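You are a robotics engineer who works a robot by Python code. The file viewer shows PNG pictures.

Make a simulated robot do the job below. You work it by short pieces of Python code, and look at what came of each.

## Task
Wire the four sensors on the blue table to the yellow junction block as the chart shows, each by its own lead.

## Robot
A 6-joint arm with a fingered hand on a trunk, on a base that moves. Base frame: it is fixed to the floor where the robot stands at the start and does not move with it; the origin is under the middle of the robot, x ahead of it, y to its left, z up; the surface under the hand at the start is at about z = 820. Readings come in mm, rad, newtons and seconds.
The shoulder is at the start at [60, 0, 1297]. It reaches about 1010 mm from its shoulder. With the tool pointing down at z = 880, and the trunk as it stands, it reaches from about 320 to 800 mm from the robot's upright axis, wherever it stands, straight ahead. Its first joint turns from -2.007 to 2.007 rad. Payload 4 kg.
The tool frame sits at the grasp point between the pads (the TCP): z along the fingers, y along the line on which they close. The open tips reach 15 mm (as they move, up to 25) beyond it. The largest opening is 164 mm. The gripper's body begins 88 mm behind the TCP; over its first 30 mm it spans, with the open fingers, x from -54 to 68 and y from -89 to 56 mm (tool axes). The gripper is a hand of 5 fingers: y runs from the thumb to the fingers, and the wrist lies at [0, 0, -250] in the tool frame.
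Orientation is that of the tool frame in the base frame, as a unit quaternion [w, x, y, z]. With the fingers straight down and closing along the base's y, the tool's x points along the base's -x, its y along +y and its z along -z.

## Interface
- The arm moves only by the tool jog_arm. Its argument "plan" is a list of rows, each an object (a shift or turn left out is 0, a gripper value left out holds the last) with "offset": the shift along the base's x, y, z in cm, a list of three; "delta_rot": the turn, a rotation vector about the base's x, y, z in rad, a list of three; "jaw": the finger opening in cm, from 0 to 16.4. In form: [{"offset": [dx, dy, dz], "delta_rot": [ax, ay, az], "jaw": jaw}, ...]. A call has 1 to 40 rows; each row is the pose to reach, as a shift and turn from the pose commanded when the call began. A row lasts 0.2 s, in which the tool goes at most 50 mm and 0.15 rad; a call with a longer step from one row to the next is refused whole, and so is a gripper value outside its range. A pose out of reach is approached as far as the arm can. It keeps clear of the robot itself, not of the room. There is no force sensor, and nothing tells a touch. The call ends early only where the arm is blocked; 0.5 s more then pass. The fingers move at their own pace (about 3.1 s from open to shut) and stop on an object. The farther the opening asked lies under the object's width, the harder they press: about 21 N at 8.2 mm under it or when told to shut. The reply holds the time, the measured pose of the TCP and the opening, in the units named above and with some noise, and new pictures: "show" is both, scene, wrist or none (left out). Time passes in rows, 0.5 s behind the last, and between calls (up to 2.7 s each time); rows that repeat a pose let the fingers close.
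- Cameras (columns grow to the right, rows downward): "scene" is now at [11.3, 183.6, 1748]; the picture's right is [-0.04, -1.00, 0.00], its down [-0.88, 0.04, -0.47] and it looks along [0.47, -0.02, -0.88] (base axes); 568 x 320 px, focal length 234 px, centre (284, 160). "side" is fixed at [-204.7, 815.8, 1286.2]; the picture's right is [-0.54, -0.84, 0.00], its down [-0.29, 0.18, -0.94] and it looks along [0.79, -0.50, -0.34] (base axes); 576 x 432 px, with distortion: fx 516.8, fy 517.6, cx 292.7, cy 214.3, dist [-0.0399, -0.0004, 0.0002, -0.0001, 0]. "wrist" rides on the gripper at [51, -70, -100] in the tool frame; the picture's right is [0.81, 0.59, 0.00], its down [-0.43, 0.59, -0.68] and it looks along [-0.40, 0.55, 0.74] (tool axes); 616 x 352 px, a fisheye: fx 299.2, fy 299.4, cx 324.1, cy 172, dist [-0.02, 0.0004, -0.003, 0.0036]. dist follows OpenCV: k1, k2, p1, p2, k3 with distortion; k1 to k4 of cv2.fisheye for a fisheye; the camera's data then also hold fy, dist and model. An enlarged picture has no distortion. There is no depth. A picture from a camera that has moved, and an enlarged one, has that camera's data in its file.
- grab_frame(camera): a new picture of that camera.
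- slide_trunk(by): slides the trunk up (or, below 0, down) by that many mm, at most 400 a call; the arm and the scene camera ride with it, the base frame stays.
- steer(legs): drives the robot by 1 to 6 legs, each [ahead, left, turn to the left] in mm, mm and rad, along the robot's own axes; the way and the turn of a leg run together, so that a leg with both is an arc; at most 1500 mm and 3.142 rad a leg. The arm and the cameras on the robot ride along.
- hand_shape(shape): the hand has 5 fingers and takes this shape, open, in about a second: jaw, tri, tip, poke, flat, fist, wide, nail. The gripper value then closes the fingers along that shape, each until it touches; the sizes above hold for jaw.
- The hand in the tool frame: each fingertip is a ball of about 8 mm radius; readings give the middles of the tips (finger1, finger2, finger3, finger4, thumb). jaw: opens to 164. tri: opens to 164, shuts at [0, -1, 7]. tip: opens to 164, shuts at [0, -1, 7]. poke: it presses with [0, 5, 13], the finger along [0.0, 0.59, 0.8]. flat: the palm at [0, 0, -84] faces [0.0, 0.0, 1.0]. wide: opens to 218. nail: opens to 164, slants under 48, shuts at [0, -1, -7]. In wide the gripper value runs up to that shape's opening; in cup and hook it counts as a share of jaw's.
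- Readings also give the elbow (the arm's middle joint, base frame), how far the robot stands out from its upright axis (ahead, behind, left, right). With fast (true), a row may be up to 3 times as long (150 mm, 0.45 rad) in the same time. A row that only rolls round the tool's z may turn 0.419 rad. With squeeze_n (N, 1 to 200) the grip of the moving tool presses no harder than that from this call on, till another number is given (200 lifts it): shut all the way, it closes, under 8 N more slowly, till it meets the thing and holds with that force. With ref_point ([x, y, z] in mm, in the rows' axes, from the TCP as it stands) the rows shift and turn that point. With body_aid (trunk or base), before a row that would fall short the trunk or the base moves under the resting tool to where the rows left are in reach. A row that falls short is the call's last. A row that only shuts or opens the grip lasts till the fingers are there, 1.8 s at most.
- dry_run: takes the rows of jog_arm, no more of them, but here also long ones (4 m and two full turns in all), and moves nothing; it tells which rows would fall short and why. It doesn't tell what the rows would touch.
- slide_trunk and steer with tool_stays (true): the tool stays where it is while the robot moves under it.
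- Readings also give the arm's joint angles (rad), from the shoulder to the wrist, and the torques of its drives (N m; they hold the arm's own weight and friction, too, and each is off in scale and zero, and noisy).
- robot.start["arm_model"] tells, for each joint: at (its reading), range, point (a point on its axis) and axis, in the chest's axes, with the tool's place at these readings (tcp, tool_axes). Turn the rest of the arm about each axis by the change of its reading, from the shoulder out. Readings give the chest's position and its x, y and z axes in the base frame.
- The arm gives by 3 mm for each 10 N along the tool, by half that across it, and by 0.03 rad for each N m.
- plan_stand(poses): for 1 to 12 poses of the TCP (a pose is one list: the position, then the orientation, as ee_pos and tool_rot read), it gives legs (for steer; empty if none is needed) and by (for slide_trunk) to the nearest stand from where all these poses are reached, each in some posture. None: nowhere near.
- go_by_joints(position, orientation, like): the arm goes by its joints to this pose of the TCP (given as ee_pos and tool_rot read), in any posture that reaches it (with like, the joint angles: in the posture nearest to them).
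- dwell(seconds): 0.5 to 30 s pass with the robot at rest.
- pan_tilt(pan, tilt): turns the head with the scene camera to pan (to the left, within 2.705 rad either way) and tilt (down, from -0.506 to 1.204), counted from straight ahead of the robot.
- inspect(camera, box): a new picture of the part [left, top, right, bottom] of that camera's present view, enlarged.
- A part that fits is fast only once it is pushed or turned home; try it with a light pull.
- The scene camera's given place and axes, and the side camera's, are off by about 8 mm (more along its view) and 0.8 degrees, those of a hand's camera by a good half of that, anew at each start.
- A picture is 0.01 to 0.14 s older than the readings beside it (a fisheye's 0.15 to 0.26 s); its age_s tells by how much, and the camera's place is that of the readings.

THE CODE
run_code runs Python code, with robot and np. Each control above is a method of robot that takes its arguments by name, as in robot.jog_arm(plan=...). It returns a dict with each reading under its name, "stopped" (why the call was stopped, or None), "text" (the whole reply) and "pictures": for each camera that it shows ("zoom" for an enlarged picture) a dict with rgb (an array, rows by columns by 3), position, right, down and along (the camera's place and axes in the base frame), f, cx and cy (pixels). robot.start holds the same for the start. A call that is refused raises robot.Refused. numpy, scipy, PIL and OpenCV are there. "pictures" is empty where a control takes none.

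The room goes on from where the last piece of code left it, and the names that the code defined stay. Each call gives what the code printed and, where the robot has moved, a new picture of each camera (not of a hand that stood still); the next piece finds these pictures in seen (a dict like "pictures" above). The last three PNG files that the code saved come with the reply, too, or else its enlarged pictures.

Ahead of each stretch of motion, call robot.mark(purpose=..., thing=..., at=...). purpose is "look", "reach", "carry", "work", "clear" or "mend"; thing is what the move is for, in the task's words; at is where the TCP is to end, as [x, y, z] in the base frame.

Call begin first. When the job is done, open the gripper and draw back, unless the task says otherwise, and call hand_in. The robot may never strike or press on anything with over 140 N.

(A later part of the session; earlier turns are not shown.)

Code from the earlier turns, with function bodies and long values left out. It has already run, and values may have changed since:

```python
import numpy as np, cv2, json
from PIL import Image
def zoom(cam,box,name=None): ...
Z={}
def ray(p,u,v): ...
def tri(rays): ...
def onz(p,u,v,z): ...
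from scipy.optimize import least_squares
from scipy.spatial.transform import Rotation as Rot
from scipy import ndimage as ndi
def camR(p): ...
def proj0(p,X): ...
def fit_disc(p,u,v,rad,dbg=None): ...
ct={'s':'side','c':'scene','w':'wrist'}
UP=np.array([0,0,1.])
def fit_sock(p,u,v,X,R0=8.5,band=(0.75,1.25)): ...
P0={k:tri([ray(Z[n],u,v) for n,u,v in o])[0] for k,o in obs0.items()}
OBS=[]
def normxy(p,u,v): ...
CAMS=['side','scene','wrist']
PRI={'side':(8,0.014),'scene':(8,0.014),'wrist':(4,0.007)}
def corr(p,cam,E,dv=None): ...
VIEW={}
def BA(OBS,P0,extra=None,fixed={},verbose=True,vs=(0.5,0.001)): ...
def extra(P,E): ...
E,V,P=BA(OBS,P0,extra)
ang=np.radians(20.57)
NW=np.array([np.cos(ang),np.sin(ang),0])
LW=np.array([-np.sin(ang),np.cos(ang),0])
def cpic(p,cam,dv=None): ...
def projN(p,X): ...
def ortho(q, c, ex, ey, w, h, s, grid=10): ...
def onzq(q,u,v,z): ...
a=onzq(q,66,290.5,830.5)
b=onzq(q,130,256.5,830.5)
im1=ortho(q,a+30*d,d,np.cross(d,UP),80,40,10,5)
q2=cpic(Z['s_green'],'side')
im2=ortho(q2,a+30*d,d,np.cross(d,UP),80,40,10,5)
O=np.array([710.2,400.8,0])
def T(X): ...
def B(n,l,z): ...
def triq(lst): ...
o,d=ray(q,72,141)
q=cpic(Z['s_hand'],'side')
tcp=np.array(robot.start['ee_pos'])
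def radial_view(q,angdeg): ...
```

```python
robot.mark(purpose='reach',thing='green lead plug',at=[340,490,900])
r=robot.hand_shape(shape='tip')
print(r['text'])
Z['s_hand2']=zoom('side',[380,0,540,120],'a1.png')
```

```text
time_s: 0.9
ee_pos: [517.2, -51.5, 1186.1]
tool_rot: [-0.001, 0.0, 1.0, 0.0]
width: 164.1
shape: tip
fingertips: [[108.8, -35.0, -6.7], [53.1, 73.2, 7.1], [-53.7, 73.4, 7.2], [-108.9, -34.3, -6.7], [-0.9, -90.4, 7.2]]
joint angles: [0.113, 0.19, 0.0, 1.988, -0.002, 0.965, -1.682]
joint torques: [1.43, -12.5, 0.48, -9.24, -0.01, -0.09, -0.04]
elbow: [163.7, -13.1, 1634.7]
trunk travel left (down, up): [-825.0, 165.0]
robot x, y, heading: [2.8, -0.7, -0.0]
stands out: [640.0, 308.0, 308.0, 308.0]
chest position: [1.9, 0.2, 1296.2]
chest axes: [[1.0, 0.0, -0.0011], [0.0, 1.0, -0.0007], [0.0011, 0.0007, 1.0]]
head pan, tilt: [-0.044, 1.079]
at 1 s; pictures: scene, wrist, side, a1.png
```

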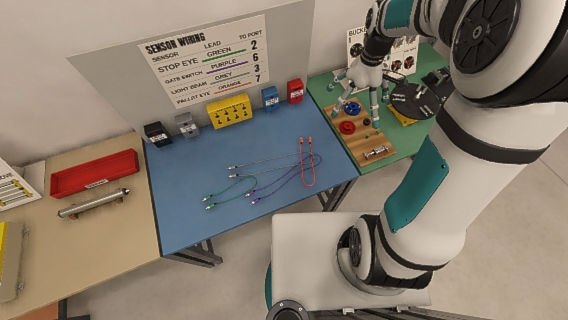

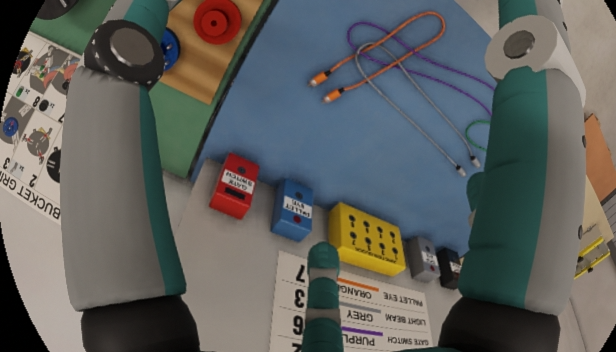

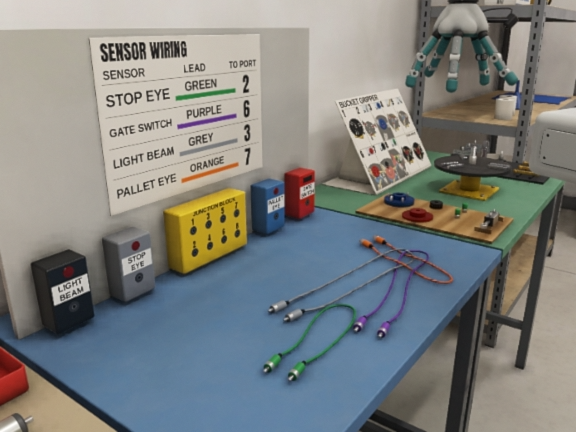

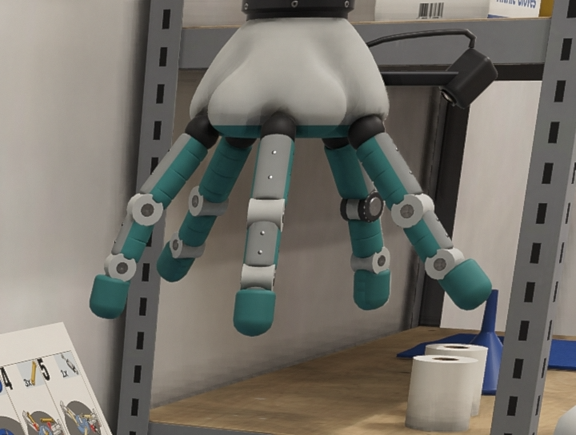

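```python
r=robot.jog_arm(plan=[{'jaw':2.8}])
print(r['text'])
Z['s_hand3']=zoom('side',[380,0,540,120],'a1.png')
```

```text
time_s: 4.9
ee_pos: [514.5, -52.7, 1188.3]
tool_rot: [-0.001, 0.0, 1.0, 0.0]
width: 28.8
shape: tip
fingertips: [[111.2, -36.1, -8.7], [13.6, 17.6, 5.2], [-12.3, 17.6, 6.3], [-110.9, -36.3, -8.4], [-0.3, -21.6, 7.5]]
joint angles: [0.115, 0.183, 0.0, 1.993, -0.002, 0.965, -1.686]
joint torques: [0.52, -11.91, 0.22, -8.66, -0.12, -0.18, -0.05]
elbow: [160.8, -12.9, 1635.1]
joints allow a turn about the tool's z of: [4.712, -1.222]
trunk travel left (down, up): [-825.0, 165.0]
robot x, y, heading: [2.8, -0.7, -0.0]
stands out: [639.0, 308.0, 308.0, 308.0]
chest position: [1.7, 0.1, 1296.2]
chest axes: [[1.0, 0.0, -0.001], [0.0, 1.0, -0.0006], [0.001, 0.0006, 1.0]]
head pan, tilt: [-0.044, 1.079]
at 5 s; pictures: scene, wrist, side, a1.png
```

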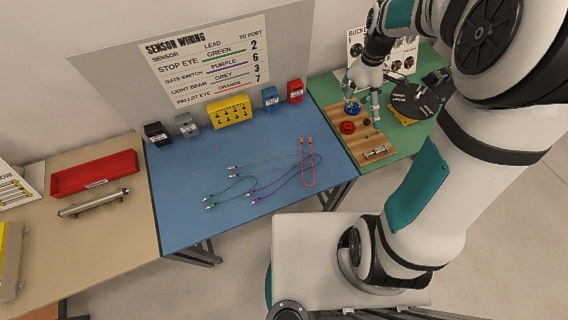

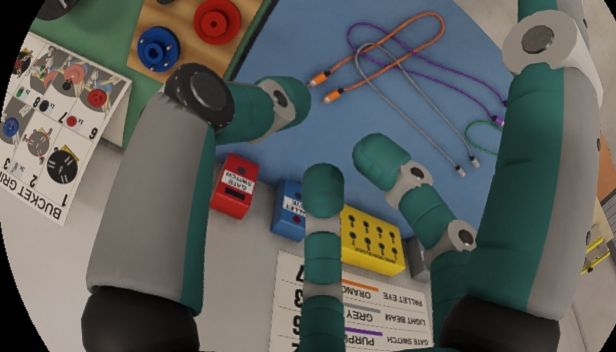

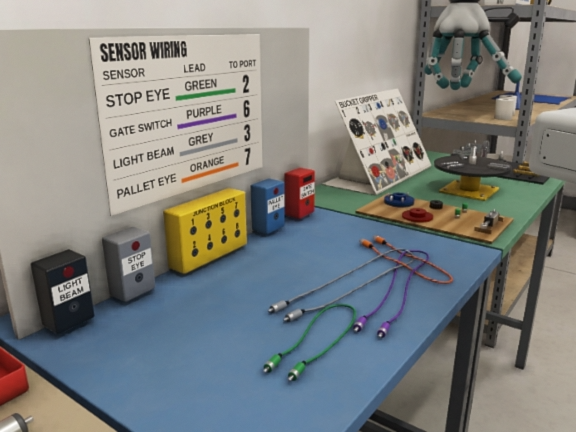

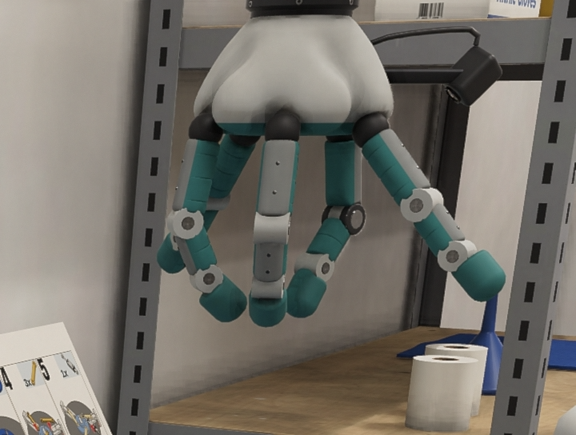

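```python
Z['s_hand4']=zoom('side',[420,15,516,100])
q=cpic(Z['s_hand4'],'side')
tcp=np.array(r['ee_pos'])
def radial_view(q,angdeg,lat=0):
    a=np.radians(angdeg); e=np.array([-np.cos(a),np.sin(a),0])
    return ortho(q,tcp+[0,0,50]+30*e+lat*np.cross(e,UP),e,-UP,120,160,6,10)
im=radial_view(q,126)
for nm,ft in zip(['f1','f2','f3','f4','th'],r['fingertips']):
    X=tcp+np.array([-ft[0],ft[1],-ft[2]]); print(nm,projN(q,X))
Image.fromarray(im).save('a1.png')
im=q['rgb'].copy()
for nm,ft in zip(['f1','f2','f3','f4','th'],r['fingertips']):
    X=tcp+np.array([-ft[0],ft[1],-ft[2]]); uv=projN(q,X); cv2.circle(im,tuple(int(x) for x in uv),int(8*q['f']/1130),(255,0,0),1)
Image.fromarray(cv2.resize(im,None,fx=1.6,fy=1.6)).save('a2.png')
Z['w_fing']=zoom('wrist',[230,60,480,300],'a3.png')
```

```text
f1 [511.6 338.8]
f2 [207.7 361.9]
f3 [157.2 359.1]
f4 [ 72.5 299.3]
th [245.  359.3]
at 5 s; pictures: a1.png, a2.png, a3.png
```

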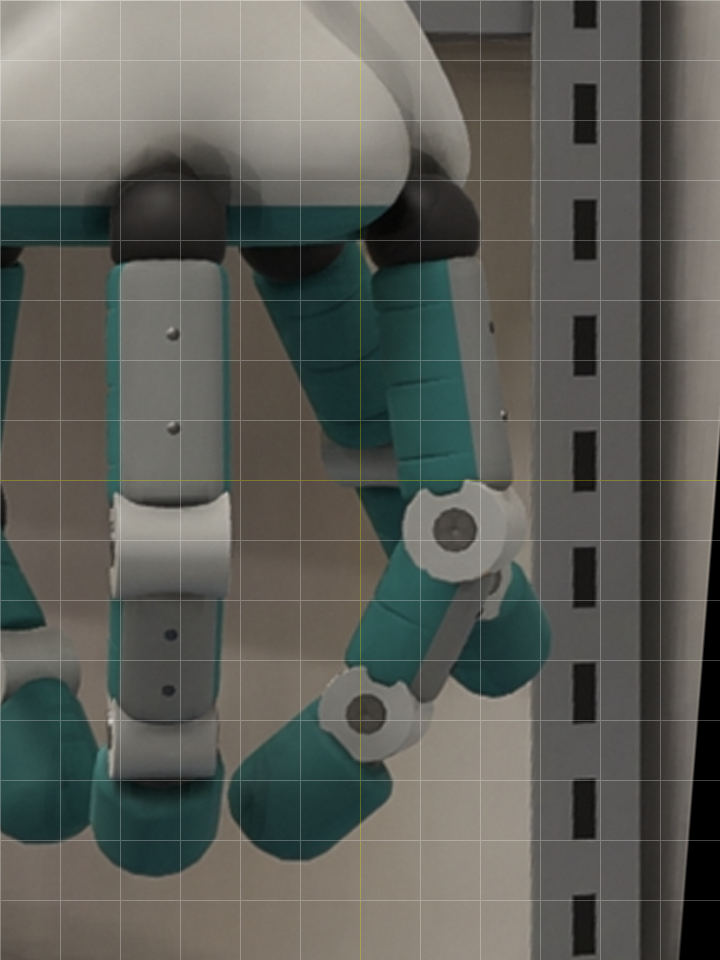

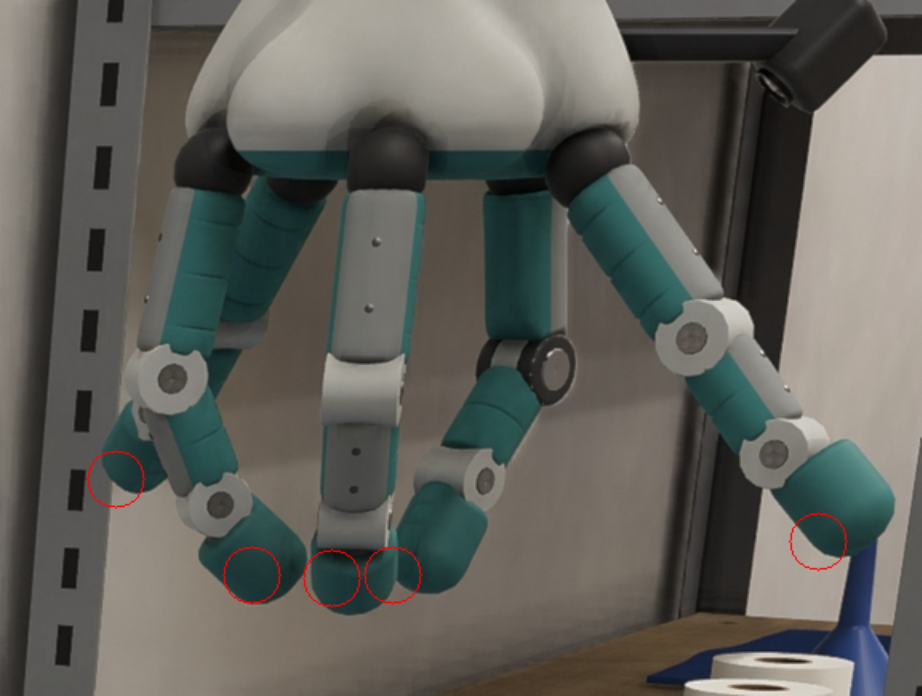

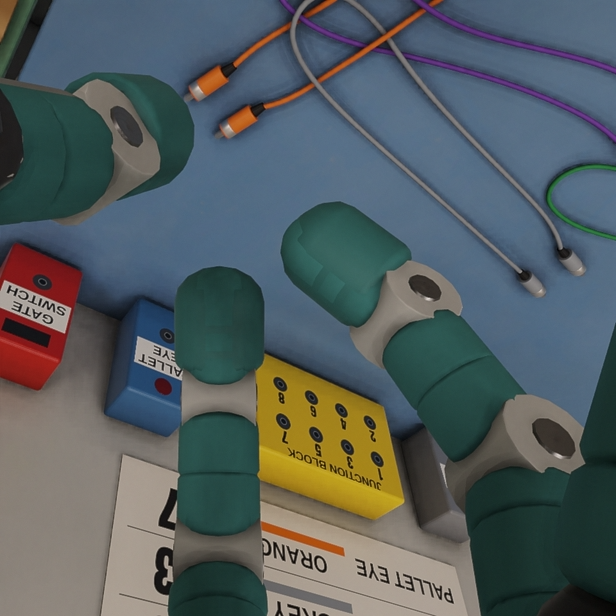

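```python
AM=robot.start['arm_model']
qa=np.array(AM['at']); QR=np.array(AM['range']); JP=np.array(AM['point']); JA=np.array(AM['axis'])
CH=np.array([1.8,0.2,1296.2]); CHR=np.array(robot.start['chest axes']).T
def FK(q,ch=None,pts=False):
    ch=CH if ch is None else ch
    R=np.eye(3);t=np.zeros(3);out=[]
    for i in range(7):
        out.append(ch+CHR@(R@JP[i]+t))
        if i==2: continue
        Ri=Rot.from_rotvec(JA[i]/np.linalg.norm(JA[i])*(q[i]-qa[i])).as_matrix()
        t=t+R@(JP[i]-Ri@JP[i]); R=R@Ri
    p=ch+CHR@(R@np.array(AM['tcp'])+t); Rt=CHR@R@np.array(AM['tool_axes']).T
    return (p,Rt,out) if pts else (p,Rt)
IDX=[0,1,3,4,5,6]
def IK(p,R,q0,ch=None):
    def f(x):
        q=np.zeros(7);q[IDX]=x;pp,RR=FK(q,ch)
        return np.r_[pp-p,200*Rot.from_matrix(RR@R.T).as_rotvec()]
    s=least_squares(f,np.array(q0)[IDX],method='lm')
    q=np.zeros(7);q[IDX]=s.x
    return q,np.linalg.norm(s.fun)
CANG=np.radians(198.)
def Rgrasp(d,theta,roll=0.):
    d=np.asarray(d,float);d=d/np.linalg.norm(d)
    rt=np.cross(d,UP);rt/=np.linalg.norm(rt);u=np.cross(rt,d)
    zt=np.sin(theta)*d-np.cos(theta)*u; f=np.cos(theta)*d+np.sin(theta)*u; g=rt
    x=np.cos(CANG)*f-np.sin(CANG)*g; y=np.sin(CANG)*f+np.cos(CANG)*g
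    return Rot.from_rotvec(d*roll).as_matrix()@np.array([x,y,zt]).T
FT=np.array([np.cos(CANG),np.sin(CANG),0]); GT=np.array([-np.sin(CANG),np.cos(CANG),0]); ZT=np.array([0,0,1.])
TH=np.radians(57)
def dirT(a): return np.cos(np.radians(a))*NW+np.sin(np.radians(a))*LW
pinch=-16*FT+7*ZT
np.set_printoptions(precision=2)
tests={'gr1':(B(-314,192,831),dirT(98)),'gr2':(B(-355,187,831),dirT(98)),'gy1':(B(-228,60,831),dirT(80)),'pu1':(B(-365,22,831),dirT(100)),'pu2':(B(-404,15,831),dirT(100)),
'or1':(B(-234,-251,831),dirT(-20)),'or2':(B(-247,-289,831),dirT(-20))}
for k in ['beam','stop','p2','p3','p6','p7','pallet','gate']: tests[k]=(P[k]-35*NW,NW)
for dz in (0,150):
  print('trunk',dz)
  for k,(X,d) in tests.items():
    R=Rgrasp(d,TH);p=X-R@pinch
    q,e=IK(p,R,[0,0.6,0,1.8,-0.5 if d@LW>0.5 else 0,-0.6,-1.7],CH+[0,0,dz])
    print(k,q,round(e,2),'OK' if np.all((q>=QR[:,0]-1e-6)&(q<=QR[:,1]+1e-6)) else 'LIMIT')
```

```text
trunk 0
gr1 [-0.64  1.26  0.    1.64 -1.59 -0.98 -1.59] 0.0 OK
gr2 [-0.66  1.23  0.    1.77 -1.51 -0.98 -1.71] 0.0 OK
gy1 [-0.37  1.26  0.    1.63 -1.55 -0.97 -1.59] 0.0 OK
pu1 [-0.28  1.21  0.    1.83 -1.88 -1.02 -1.78] 0.0 OK
pu2 [-0.25  1.2   0.    1.94 -1.86 -1.   -1.88] 0.0 OK
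or1 [-0.26  1.19  0.    2.09  0.23 -1.14 -1.85] 0.0 OK
or2 [-0.13  1.2   0.    2.11  0.11 -1.15 -1.86] 0.0 OK
beam [-1.11  1.65  0.    0.56  1.7  -0.62 -3.14] 0.0 LIMIT
stop [-0.96  1.36  0.    1.18  1.07 -0.57 -2.52] 0.0 OK
p2 [-0.75  1.24  0.    1.47  0.59 -0.61 -2.16] 0.0 OK
p3 [-0.68  1.1   0.    1.61  0.49 -0.6  -2.12] 0.0 OK
p6 [-0.6   1.21  0.    1.57  0.34 -0.65 -2.03] 0.0 OK
p7 [-0.52  1.07  0.    1.69  0.24 -0.62 -1.99] 0.0 OK
pallet [-0.26  1.19  0.    1.62 -0.14 -0.67 -1.83] 0.0 OK
gate [-0.01  1.23  0.    1.51 -0.5  -0.63 -1.66] 0.0 OK
trunk 150
gr1 [-0.64  1.69  0.    1.2  -1.59 -0.98 -1.59] 0.0 OK
gr2 [-0.66  1.65  0.    1.35 -1.5  -0.98 -1.72] 0.0 OK
gy1 [-0.37  1.69  0.    1.19 -1.56 -0.97 -1.58] 0.0 OK
pu1 [-0.28  1.64  0.    1.42 -1.88 -1.02 -1.79] 0.0 OK
pu2 [-0.25  1.62  0.    1.53 -1.84 -0.99 -1.9 ] 0.0 OK
or1 [-0.26  1.62  0.    1.68  0.23 -1.15 -1.84] 0.0 OK
or2 [-0.13  1.62  0.    1.7   0.11 -1.17 -1.86] 0.0 OK
beam [-1.08  2.02  0.    0.21  1.62 -0.47 -3.08] 45.92 LIMIT
stop [-0.96  1.86  0.    0.59  1.2  -0.53 -2.68] 0.0 OK
p2 [-0.75  1.67  0.    1.05  0.59 -0.62 -2.16] 0.0 OK
p3 [-0.68  1.5   0.    1.28  0.45 -0.66 -2.07] 0.0 OK
p6 [-0.6   1.62  0.    1.18  0.33 -0.67 -2.02] 0.0 OK
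p7 [-0.52  1.47  0.    1.36  0.22 -0.69 -1.96] 0.0 OK
pallet [-0.26  1.6   0.    1.23 -0.14 -0.69 -1.84] 0.0 OK
gate [-0.01  1.65  0.    1.1  -0.5  -0.63 -1.67] 0.0 OK
at 5 s; pictures: none, as the robot has not moved
```

```python
def q2R(q): return Rot.from_quat([q[1],q[2],q[3],q[0]]).as_matrix()
def R2q(R): x=Rot.from_matrix(R).as_quat(); return [x[3],x[0],x[1],x[2]]
S={'r':r,'p':np.array([515.8,-52.7,1186.8]),'R':q2R(r['tool_rot'])}
def meas(r=None):
    r=r or S['r']; return np.array(r['ee_pos'],float),q2R(r['tool_rot'])
def rep(r):
    S['r']=r; p,R=meas(r)
    print('t',r['time_s'],'stopped',r['stopped'],'tcp(T)',T(p),'err',np.array([(p-S['p'])@v for v in (NW,LW,UP)]),'rot err mrad',1000*Rot.from_matrix(R@S['R'].T).as_rotvec(),'w',r['width'])
    print('  q',np.array(r['joint angles']),'tq',np.array(r['joint torques']),'chest z',r['chest position'][2])
    ft=np.array(r['fingertips']); print('  tips f,g,z',[list(np.round([t@FT,t@GT,t[2]],1).tolist()) for t in ft])
def rows_for(poses,jaws=None):
    rows=[]
    for i,(p,R) in enumerate(poses):
        row={'offset':((p-S['p'])/10).tolist(),'delta_rot':Rot.from_matrix(R@S['R'].T).as_rotvec().tolist()}
        if jaws is not None and jaws[i] is not None: row['jaw']=float(jaws[i])
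        rows.append(row)
    return rows
def run(poses,jaws=None,**kw):
    r=robot.jog_arm(plan=rows_for(poses,jaws),**kw)
    S['p'],S['R']=poses[-1][0].copy(),poses[-1][1].copy()
    rep(r)
    if r['stopped']: print(r['text'])
    return r
from scipy.interpolate import PchipInterpolator
def path(wps,v=40.,w=0.12,ref=np.zeros(3),nmin=2,ease=True):
    # wps: list of (position of ref point, R); starts at the commanded pose; returns TCP poses, one per row
    pts=[(S['p']+S['R']@ref,S['R'])]+list(wps)
    rv=np.array([Rot.from_matrix(R@pts[0][1].T).as_rotvec() for _,R in pts]); X=np.array([p for p,_ in pts])
    d=np.maximum(np.linalg.norm(np.diff(X,axis=0),axis=1)/v,np.linalg.norm(np.diff(rv,axis=0),axis=1)/w)+1e-6
    s=np.r_[0,np.cumsum(d)]; f=PchipInterpolator(s,np.c_[X,rv])
    n=max(nmin,int(np.ceil(s[-1]*(1.25 if ease else 1))))
    while True:
        u=np.arange(1,n+1)/n
        if ease: u=0.45*u+0.55*(3*u*u-2*u**3)
        out=[]
        for y in f(u*s[-1]):
            R=Rot.from_rotvec(y[3:]).as_matrix()@pts[0][1]; out.append((y[:3]-R@ref,R))
        al=[(S['p'],S['R'])]+out
        if all(np.linalg.norm(a[0]-b[0])<48 and Rot.from_matrix(a[1]@b[1].T).magnitude()<0.145 for a,b in zip(al,al[1:])): return out
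        n+=1
def check(poses,q=None):
    q=np.array(S['r']['joint angles']) if q is None else q; Q=[]
    for p,R in poses:
        q,e=IK(p,R,q,np.array(S['r']['chest position'])); Q.append(q)
        if e>1 or not np.all((q>=QR[:,0]-1e-6)&(q<=QR[:,1]+1e-6)): print('BAD',q,e)
    Q=np.array(Q); print(len(poses),'rows; q min',Q.min(0),'max',Q.max(0),'step',np.abs(np.diff(Q,axis=0)).max(0) if len(Q)>1 else '')
    return Q
R=Rgrasp(dirT(98),TH); X=B(-314,192,831)-30*dirT(98)+150*UP; p=X-R@pinch
q1,e=IK(p,R,[-0.6,1,0,1.7,-1.5,-0.9,-1.6]); print(q1,e)
q0=np.array(r['joint angles'])
for u in np.linspace(0,1,9):
    pp,RR=FK(q0+u*(q1-q0)); a=FK(q0)[0]; dd=(p-a)/np.linalg.norm(p-a)
    print(T(pp),round(np.linalg.norm(np.cross(pp-a,dd))))
PRE=(p,R,q1)
```

```text
[-0.58  0.87  0.    1.9  -1.74 -1.01 -1.43] 3.7447783330597447e-13
[-342.8  -356.57 1188.3 ] 0
[-285.02 -375.39 1159.74] 67
[-216.08 -362.76 1139.03] 135
[-149.51 -312.05 1119.74] 195
[-102.76 -225.44 1097.23] 234
[ -91.78 -114.71 1070.18] 237
[-125.59    1.06 1041.  ] 195
[-202.64  100.33 1014.94] 111
[-310.22  165.11  998.23] 0
at 5 s; pictures: none, as the robot has not moved
```

```python
R=Rgrasp(dirT(35),np.radians(55)); X=B(-300,20,1060); p=X-R@pinch
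q1,e=IK(p,R,[-0.4,0.8,0,2.0,-0.3,-0.7,-1.7]); print(q1,e)
for u in np.linspace(0,1,7):
    pp,RR=FK(q0+u*(q1-q0)); a=FK(q0)[0]; dd=(p-a)/np.linalg.norm(p-a)
    print(T(pp),round(np.linalg.norm(np.cross(pp-a,dd))))
robot.mark(purpose='reach',thing='green lead plug',at=B(-314,192,840).tolist())
r=robot.hand_shape(shape='jaw')
r=robot.go_by_joints(position=p.tolist(),orientation=R2q(R),like=q1.tolist())
S['p'],S['R']=p,R
rep(r)
```

```text
[-0.54  0.39  0.    2.55 -0.51 -0.78 -1.76] 3.186056659282306e-13
[-342.8  -356.57 1188.3 ] 0
[-304.06 -332.01 1145.11] 49
[-269.39 -289.42 1112.03] 83
[-245.06 -227.89 1088.46] 99
[-238.25 -150.32 1074.31] 93
[-254.83  -63.69 1070.14] 60
[-297.18   21.97 1077.12] 0
t 9.3 stopped None tcp(T) [-296.87   20.94 1076.5 ] err [ 0.31 -1.03 -0.62] rot err mrad [ 3.01 -0.11  1.09] w 163.2
  q [-0.53  0.39  0.    2.56 -0.51 -0.79 -1.77] tq [  1.17 -10.9   -0.2   -5.19   0.03  -1.22  -0.11] chest z 1296.3
  tips f,g,z [[-73.3, 53.1, 5.0], [-72.5, -52.2, 7.0], [28.2, -84.7, 7.1], [91.0, -0.1, 5.9], [27.8, 85.8, 5.8]]
at 9 s; pictures: scene, wrist, side
```

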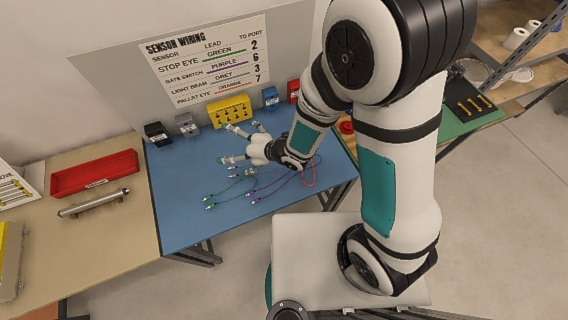

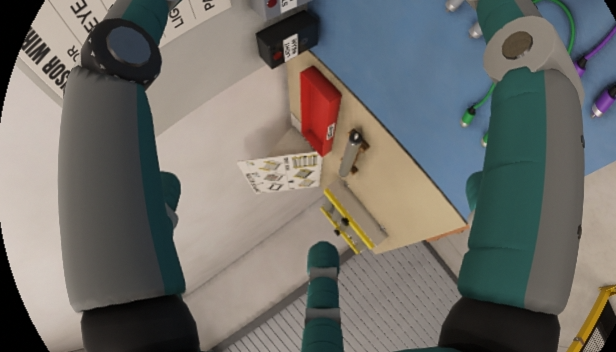

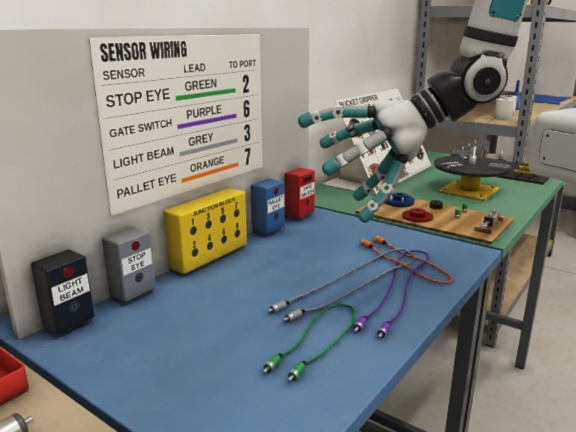

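```python
def zoom_at(cam,X,half,name=None,key=None,view=None):
    # enlarged picture about the 3-D point X
    if cam=='side': p=robot.start['pictures']['side']
    else: p=robot.grab_frame(camera=cam)['pictures'][cam]
    uv=projN(cpic(p,cam),X); H,W=p['rgb'].shape[:2]
    hx=half; hy=half*(1 if cam=='wrist' else H/W)
    u=np.clip(uv[0],hx,W-hx); v=np.clip(uv[1],hy,H-hy)
    z=zoom(cam,[int(u-hx),int(v-hy),int(u+hx),int(v+hy)],name)
    if key: Z[key]=z; VIEW[key]=view or key
    return z
zoom_at('wrist',(P['beam']+P['stop'])/2,50,'a1.png','w1_s','w1')
zoom_at('wrist',B(-340,130,831),85,'a2.png','w1_g','w1')
Z['s1_hand']=zoom('side',[290,90,470,230],'a3.png')
for k in ['w1_s','w1_g']: print(Z[k]['position'],Z[k]['along'],Z[k]['f'])
for k in ['beam','stop']: print(k,projN(cpic(Z['w1_s'],'wrist'),P[k]))
```

```text
[ 435.6  189.2 1112.7] [-0.12  0.96 -0.25] 1457.5
[ 435.6  189.2 1112.7] [-0.12  0.96 -0.25] 494.5
beam [322.29 292.66]
stop [316.95 -55.13]
at 9 s; pictures: a1.png, a2.png, a3.png
```

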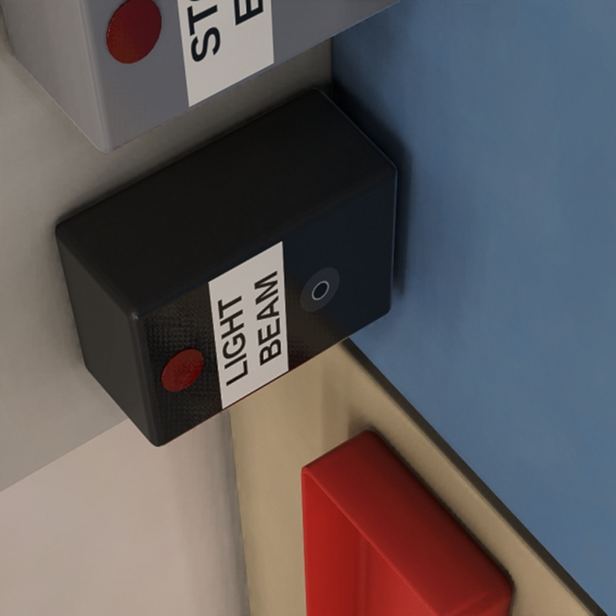

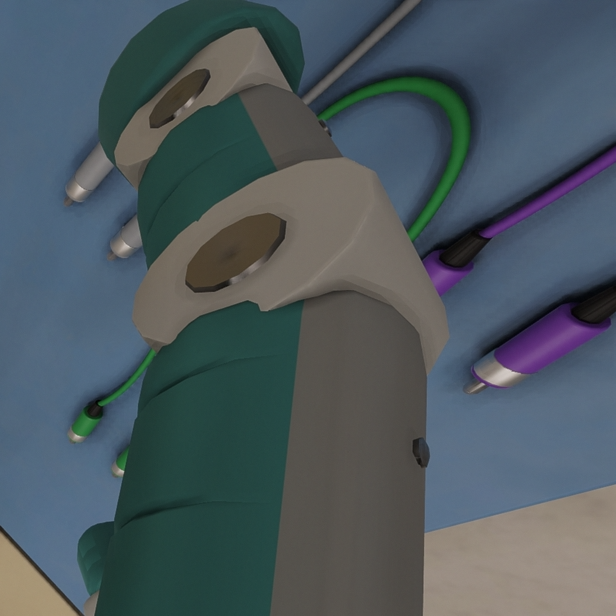

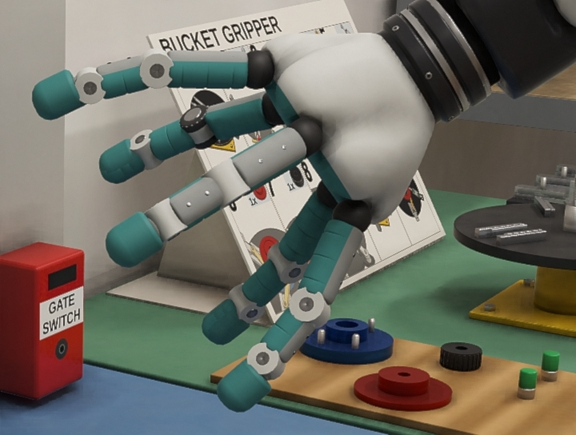

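```python
PL=dict(rb=7.5,lb=28.,ring0=-1.2,ring1=-8.,rr=7.7,pin=9.5,rp=2.5,lboot=10.,rb0=4.6,rb1=3.4)
def plug_pts(F,d,o,PL=PL):
    # model edge points (3-D), their tangents, and part tags, as seen from o
    d=d/np.linalg.norm(d); v=o-(F-14*d); vd=v@d; w=v-vd*d; D=np.linalg.norm(w); w/=D; n=np.cross(d,w)
    pts=[];tan=[];tag=[]
    def sil(s,rad,t):
        a=np.arccos(rad/D)
        for sg in(1,-1):
            pts.append(F+s*d+rad*(np.cos(a)*w+sg*np.sin(a)*n));tan.append(d);tag.append(t)
    def arc(s,rad,angs,t):
        for a in np.radians(angs):
            pts.append(F+s*d+rad*(np.cos(a)*w+np.sin(a)*n));tan.append(-np.sin(a)*w+np.cos(a)*n);tag.append(t)
    for s in np.linspace(-26,-9.5,10): sil(s,PL['rb'],'body')
    for s in np.linspace(-7,-2,4): sil(s,PL['rr'],'ringsil')
    arc(PL['ring1'],PL['rr'],np.linspace(-70,70,13),'ring1')
    cot=vd/D
    if cot>0.15:  # seen from the front
        arc(PL['ring0'],PL['rr'],np.linspace(-70,70,9),'ring0')
        arc(-PL['lb']+.3,PL['rb']-.1,[-75,-65,-55,55,65,75],'rear')
        for s in np.linspace(4,7,3): sil(s,PL['rp'],'pin')
    else:
        arc(-.3,PL['rb']-.1,[-70,-60,-50,-40,40,50,60,70],'front')
        if cot<-0.15: arc(-PL['lb']+.3,PL['rb']-.1,[105,115,125,135,-105,-115,-125,-135],'rear')
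        else: arc(-PL['lb'],PL['rb'],np.linspace(-70,70,9),'rear')
        s0=max(1.,-cot*7.5+.5)
        if s0<7:
            for s in np.linspace(s0,7.3,3): sil(s,PL['rp'],'pin')
    for s in np.linspace(-37,-28-min(8,max(1,abs(cot)*6 if cot>0 else 1)),4):
        sil(s,PL['rb1']+(PL['rb0']-PL['rb1'])*(s+38)/10,'boot')
    return np.array(pts),np.array(tan),tag
def search(q,pts,tan,rng_mm,mask=None):
    im=q['rgb'].astype(np.float32); uv=projN(q,pts); t=projN(q,pts+0.2*tan)-uv; t/=np.linalg.norm(t,axis=1)[:,None]+1e-9
    nr=np.c_[-t[:,1],t[:,0]]; sc=q['f']/np.mean((pts-q['position'])@q['along'])
    k=max(1.5,rng_mm*sc); ss=np.arange(-k-3,k+3.01,0.25); tg=[];wt=[]
    for p_,n_,t_ in zip(uv,nr,t):
        prof=0
        for o_ in(-1,0,1):
            xy=p_+ss[:,None]*n_+o_*t_
            prof=prof+np.stack([ndi.map_coordinates(im[...,c],[xy[:,1],xy[:,0]],order=1,mode='nearest') for c in range(3)],1)/3
        prof=np.sqrt(prof+5)
        g=np.linalg.norm(ndi.gaussian_filter1d(prof,3,axis=0,order=1),axis=1)*4
        g[np.abs(ss)>k]=0; i=np.argmax(g*np.exp(-0.5*(ss/(1.2*k))**2))
        tg.append(p_+ss[i]*n_); ok=g[i]>0.15 and abs(ss[i])<k-0.3
        x,y=int(p_[0]),int(p_[1])
        if not(2<x<im.shape[1]-2 and 2<y<im.shape[0]-2): ok=False
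        elif mask is not None and mask[y,x]: ok=False
        wt.append(min(1,g[i]/0.6) if ok else 0)
    return np.array(tg),nr,np.array(wt),sc
def fit_plug(qs,F,d,flat=False,z=None,rngs=(2.5,1.5,0.8,0.5),masks=None,skip=('boot',),prior=None):
    F=np.array(F,float);d=np.array(d,float)/np.linalg.norm(d)
    for rg in rngs:
        dat=[]
        for j,q in enumerate(qs):
            pts,tan,tag=plug_pts(F,d,q['position']); tg,nr,wt,sc=search(q,pts,tan,rg,None if masks is None else masks[j])
            wt=wt*np.array([t not in skip for t in tag]); dat.append((q,pts,tg,nr,wt,sc))
        rt=np.cross(d,UP);rt/=np.linalg.norm(rt);u=np.cross(rt,d)
        def ap(x):
            Rr=Rot.from_rotvec((x[3]*u+x[4]*rt)/30).as_matrix(); return Rr,x[:3]
        C=F-14*d
        def f(x):
            Rr,t=ap(x);res=[]
            for q,pts,tg,nr,wt,sc in dat:
                res+=list(((projN(q,(pts-C)@Rr.T+C+t)-tg)*nr).sum(1)*wt/sc/0.15)
            d2=Rr@d;F2=C+t+14*d2
            if flat: res.append(d2[2]/0.003)
            if z is not None: res.append((F2[2]-z)/0.05)
            if prior is not None: res+=list(prior(F2,d2))
            return np.r_[res,x/10]
        s=least_squares(f,np.zeros(5),loss='cauchy',f_scale=1.5)
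        Rr,t=ap(s.x); d=Rr@d; F=C+t+14*d
    return F,d
def draw_plug(q,F,d,up=1.5,im=None,col=(255,255,0)):
    if im is None: im=cv2.resize(q['rgb'],None,fx=up,fy=up,interpolation=cv2.INTER_CUBIC)
    pts,tan,tag=plug_pts(F,d,q['position'])
    for uv in projN(q,pts): cv2.circle(im,tuple(int(round(x)) for x in (uv+.5)*up-.5),1,col,-1)
    cv2.drawMarker(im,tuple(int(round(x)) for x in (projN(q,F+PL['pin']*d)+.5)*up-.5),(255,0,0),cv2.MARKER_CROSS,7,1)
    return im
def crop(q,X,half_mm,out=500):
    # a virtual close-up camera picture (crop and enlarge)
    uv=projN(q,X); sc=q['f']/((X-q['position'])@q['along']); k=out/(2*half_mm*sc)
    M=np.array([[k,0,out/2-.5-k*uv[0]],[0,k,out/2-.5-k*uv[1]]])
    c=dict(q); c['rgb']=cv2.warpAffine(q['rgb'],M,(out,out),flags=cv2.INTER_CUBIC); c['f']=q['f']*k
    c['cx']=(q['cx']-.5)*k+M[0,2]+.5; c['cy']=(q['cy']-.5)*k+M[1,2]+.5; return c
def show_plug(qs,F,d,name,half=35):
    Image.fromarray(np.hstack([draw_plug(crop(q,F-14*d,half),F,d,1) for q in qs])).save(name)
qs=[cpic(Z['c_gp'],'scene'),cpic(Z['s_green'],'side')]
G={}
for nm,tip,a in [('gr1',P['gr1tip'],98),('gr2',P['gr2tip'],98)]:
    d=dirT(a);F,d=fit_plug(qs,tip-9*d,d,flat=True); G[nm]=(F,d)
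    print(nm,T(F),np.degrees(np.arctan2(d@LW,d@NW)))
show_plug(qs,*G['gr1'],'a1.png');show_plug(qs,*G['gr2'],'a2.png')
```

```text
gr1 [-319.36  228.25  830.57] 98.66934182651617
gr2 [-358.94  222.27  830.57] 98.45587259754632
at 9 s; pictures: a1.png, a2.png
```

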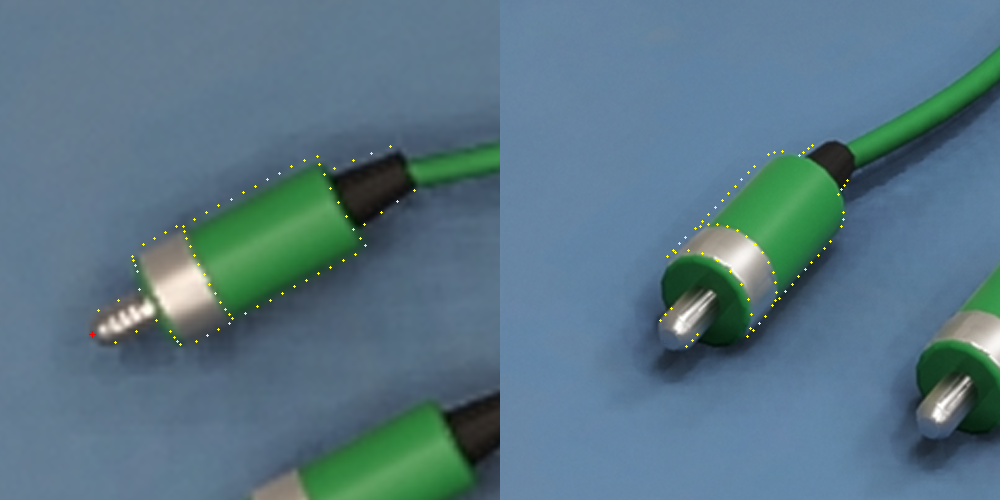

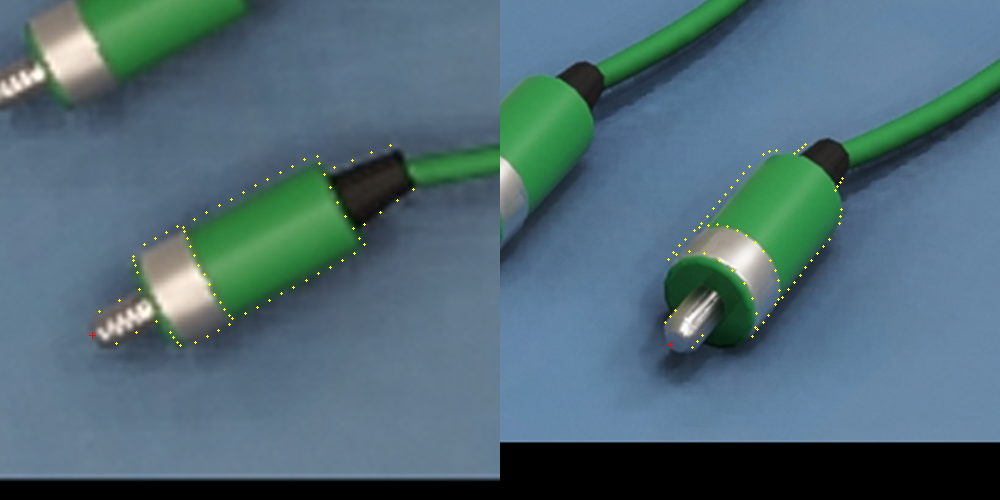

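```python
PL.update(rb=7.0,rr=7.2,rb0=3.9,rb1=2.9,rp=2.3,pin=9.0)
F,d=G['gr1']; R=Rgrasp(d,TH)
X=F-35*d-10*d+45*UP
poses=path([(X,R)],v=25,w=0.1,ref=pinch,nmin=14)
check(poses)
r=run(poses,[3.2]*len(poses))
zoom_at('wrist',F-14*d,70,'a1.png','w2_g','w2')
zoom_at('side',F-35*d+40*UP,60,'a2.png','s2')
```

```text
14 rows; q min [-0.62  0.42  0.    1.72 -1.64 -0.99 -1.76] max [-0.51  1.14  0.    2.53 -0.57 -0.8  -1.55] step [0.02 0.07 0.   0.08 0.1  0.02 0.03]
t 12.8 stopped None tcp(T) [-314.46  186.69  893.  ] err [-1.45  0.08  0.12] rot err mrad [-2.57  0.59  0.19] w 31.3
  q [-0.62  1.14  0.    1.74 -1.64 -0.99 -1.56] tq [  1.55 -20.64  -0.1   -5.06   0.14  -1.2   -0.11] chest z 1296.9
  tips f,g,z [[-19.3, 15.5, 6.7], [-19.4, -13.8, 6.3], [7.7, -22.8, 5.8], [23.6, 0.6, 6.2], [6.9, 22.3, 6.8]]
at 13 s; pictures: scene, wrist, side, a1.png, a2.png
```

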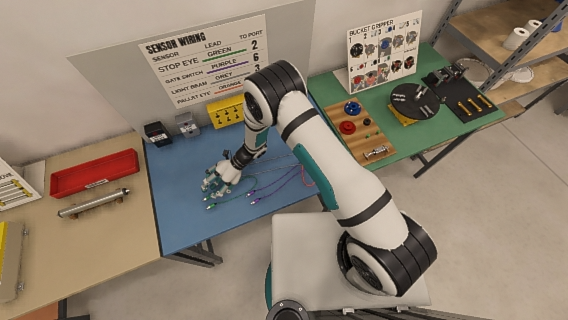

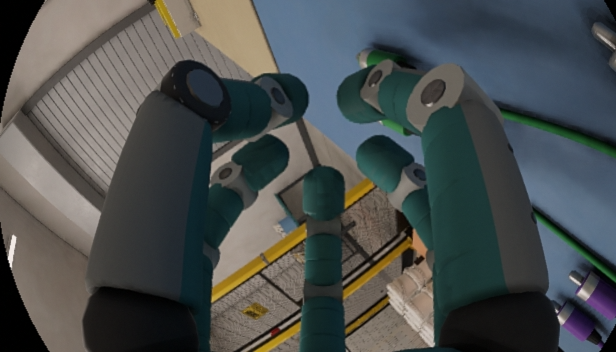

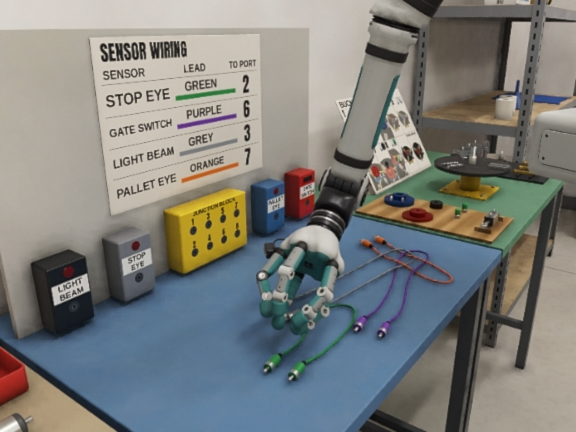

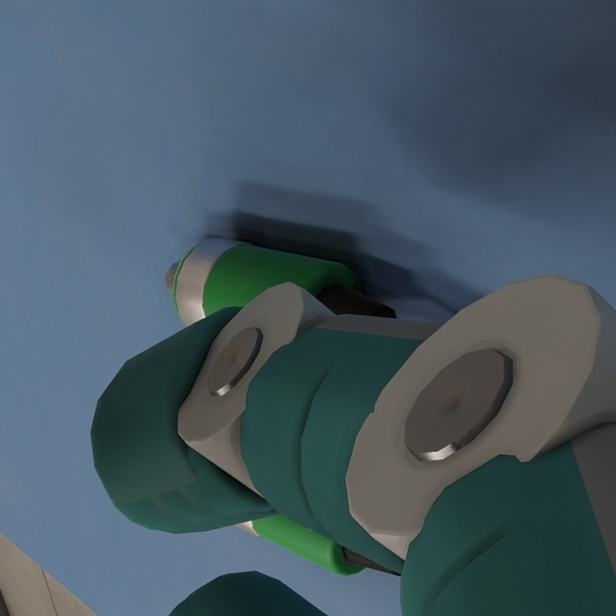

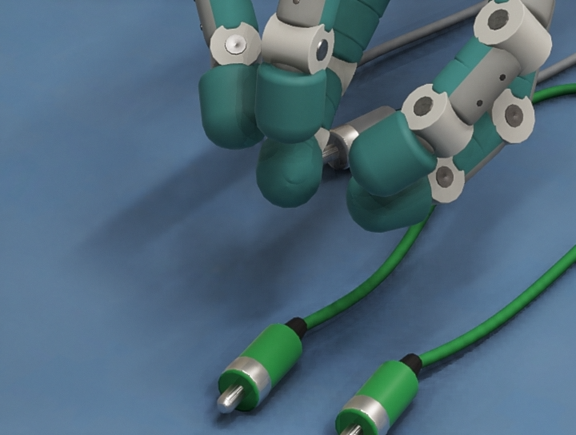

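```python
q=cpic(Z['w2_g'],'wrist'); im=draw_plug(q,*G['gr1'],1.5); im=draw_plug(q,*G['gr2'],1.5,im)
def tips_base(r=None):
    r=r or S['r']; p,R=meas(r); return [p+R@np.array(t) for t in r['fingertips']]
def draw_tips(q,im,up,r=None):
    for X in tips_base(r):
        v=X-q['position'];v/=np.linalg.norm(v);a=np.cross(v,UP);a/=np.linalg.norm(a);b=np.cross(v,a)
        for t in np.linspace(0,2*np.pi,24,endpoint=False):
            uv=projN(q,X+8*(np.cos(t)*a+np.sin(t)*b)); cv2.circle(im,tuple(int(round(x)) for x in (uv+.5)*up-.5),1,(255,60,60),-1)
    return im
Image.fromarray(draw_tips(q,im,1.5)).save('a1.png')
q=cpic(Z['s2'],'side'); im=draw_plug(q,*G['gr1'],1.6)
Image.fromarray(draw_tips(q,im,1.6)).save('a2.png')
Z['w2_f']=zoom('wrist',[240,40,440,240]); VIEW['w2_f']='w2'
q=cpic(Z['w2_f'],'wrist'); im=draw_plug(q,*G['gr1'],1.5)
Image.fromarray(draw_tips(q,im,1.5)).save('a3.png')
```

```text
at 13 s; pictures: a1.png, a2.png, a3.png
```

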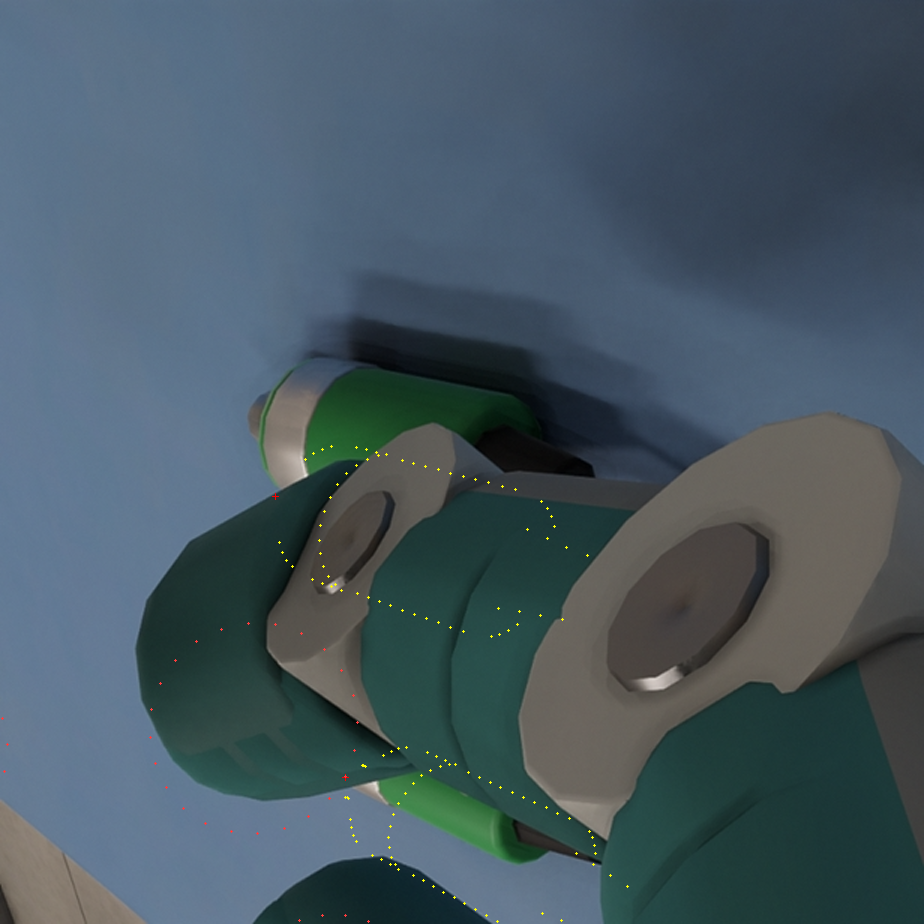

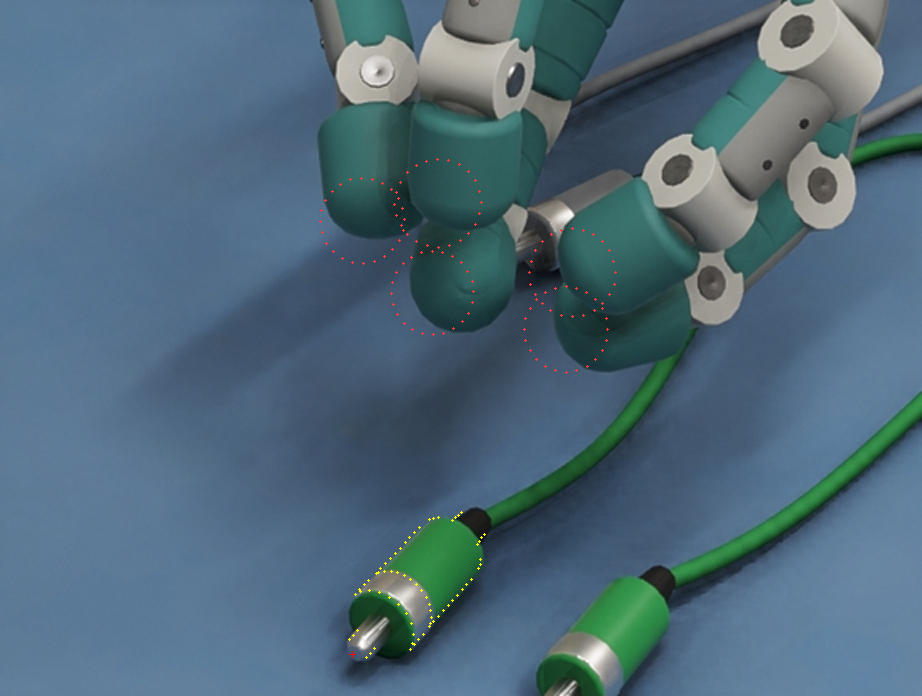

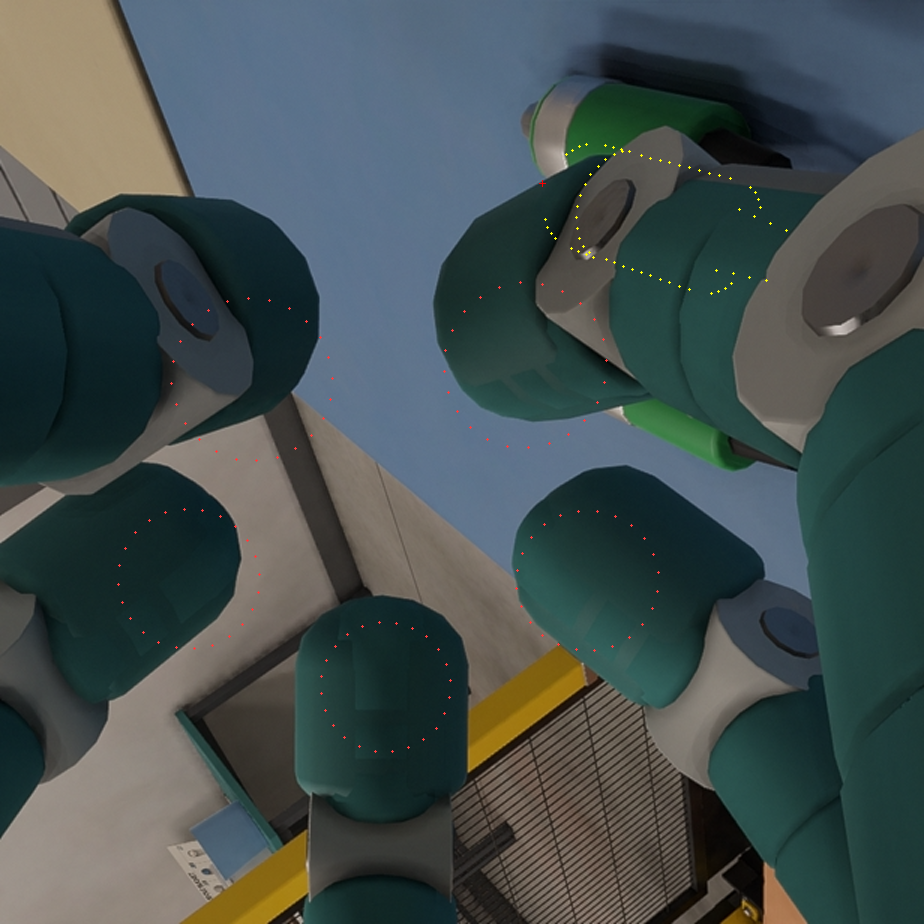

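```python
def add(n,key,u,v,s):
    OBS.append((n,ct[key[0]],key,float(u),float(v),s))
c,sc,rr=fit_sock(Z['w1_s'],320,290,P['beam'],R0=9,band=(0.85,1.15)); print(c,sc,rr)
c2,sc2,rr2=fit_sock(Z['w1_s'],320,290,P['beam'],R0=3.7,band=(0.9,1.25)); print(c2,sc2,rr2)
add('beam','w1_s',*c2,0.4)
OBS=[o for o in OBS if o[0] not in('gr1tip','gr2tip')]
def add_plug(nm,key,F,d,s_mm=0.15):
    q=cpic(Z[key],ct[key[0]]); sc=q['f']/((F-q['position'])@q['along'])
    add(nm+'F',key,*projN(q,F),s_mm*sc); add(nm+'R',key,*projN(q,F-28*d),s_mm*sc)
    P[nm+'F']=F.copy();P[nm+'R']=F-28*d
for nm in ['gr1','gr2']:
    for key in ['c_gp','s_green']:
        F,d=fit_plug([cpic(Z[key],ct[key[0]])],*G[nm],flat=True,z=G[nm][0][2],rngs=(1,0.6,0.5)); add_plug(nm,key,F,d)
# hand-picked first guesses in the wrist views
q=cpic(Z['w2_g'],'wrist'); z0=G['gr1'][0][2]
a=onzq(q,248/1.5,420/1.5,z0); b=onzq(q,497/1.5,465/1.5,z0); print(T(a),T(b),np.linalg.norm(a-b))
def hand_caps(r=None):
    r=r or S['r']; p,R=meas(r); caps=[]
    for t in r['fingertips']:
        t=np.array(t); e=np.r_[t[:2],0]/np.hypot(*t[:2]); i=np.round((np.degrees(np.arctan2(e[1],e[0]))-54)/72); a=np.radians(54+72*i); e=np.array([np.cos(a),np.sin(a),0])
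        def fk(x):
            a1=x[0];a2=a1-x[1];a3=a2-0.6*x[1]; b=np.array([44.3,-90.]); p1=b+51*np.array([np.sin(a1),np.cos(a1)]); p2=p1+34*np.array([np.sin(a2),np.cos(a2)]); p3=p2+22*np.array([np.sin(a3),np.cos(a3)])
            return b,p1,p2,p3
        s=least_squares(lambda x:fk(x)[3]-[t@e,t[2]],[0.3,0.5]); J=[j[0]*e+j[1]*ZT for j in fk(s.x)]
        lat=t-J[3]; J=[j+lat*(j[2]+90)/(t[2]+90) for j in J]
        caps.append([p+R@j for j in J])
    return caps
def hand_mask(q,r=None,rad=12.5):
    m=np.zeros(q['rgb'].shape[:2],np.uint8)
    for J in hand_caps(r):
        for k,(a,b) in enumerate(zip(J,J[1:])):
            for u in np.linspace(0,0.85 if k==2 else 1,9):
                X=a+u*(b-a); v=X-q['position']
                if v@q['along']<25: continue
                v/=np.linalg.norm(v);e1=np.cross(v,UP);e1/=np.linalg.norm(e1);e2=np.cross(v,e1);t=np.linspace(0,2*np.pi,20)[:,None]
                cv2.fillConvexPoly(m,np.clip(projN(q,X+rad*(np.cos(t)*e1+np.sin(t)*e2)),-5000,5000).astype(np.int32),1)
    return m>0
S['r2']=S['r']
for J in hand_caps(): print([T(j).round(1).tolist() for j in J])
d=(a-b)/np.linalg.norm(a-b); F=b+28*d
m=np.zeros((616,616),np.uint8); cv2.fillPoly(m,[(np.array([[130,560],[330,462],[365,455],[432,420],[470,440],[505,468],[660,480],[924,380],[924,924],[600,924],[600,860],[400,770],[260,810],[130,750]])/1.5).astype(np.int32)],1); m=cv2.dilate(m,np.ones((9,9)))>0
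F,d=fit_plug([q],F,d,flat=True,masks=[m],rngs=(2.5,1.5,1,0.5,0.4))
print(T(F),np.degrees(np.arctan2(d@LW,d@NW)))
im=draw_plug(q,F,d,1.5); hm=cv2.resize(hand_mask(q).astype(np.uint8),None,fx=1.5,fy=1.5); im[cv2.morphologyEx(hm,cv2.MORPH_GRADIENT,np.ones((2,2)))>0]=(255,0,255)
Image.fromarray(im).save('a1.png'); Fw,dw=F,d
```

```text
[319.42 289.19] 9.177893014840244 0.1254485180114738
[319.44 289.1 ] 3.6573027920439327 0.11064237690690348
[-312.15  240.1   830.57] [-304.4   201.35  830.57] 39.51151368777729
[[-274.4, 96.8, 912.3], [-273.9, 135.0, 878.5], [-286.5, 165.7, 871.0], [-298.4, 184.1, 873.1]]
[[-325.8, 88.9, 912.4], [-337.0, 125.3, 878.4], [-333.5, 158.3, 871.1], [-327.3, 179.3, 873.3]]
[[-345.8, 113.3, 953.8], [-362.0, 155.0, 929.2], [-352.0, 180.2, 908.7], [-338.4, 192.2, 896.3]]
[[-306.6, 136.3, 979.4], [-313.4, 182.9, 959.9], [-316.0, 200.7, 931.0], [-316.6, 204.7, 909.4]]
[[-262.5, 126.0, 953.7], [-260.9, 170.2, 928.3], [-277.6, 191.4, 907.6], [-293.8, 199.4, 895.0]]
[-312.29  233.18  827.38] 98.39993817140628
at 13 s; pictures: a1.png
```

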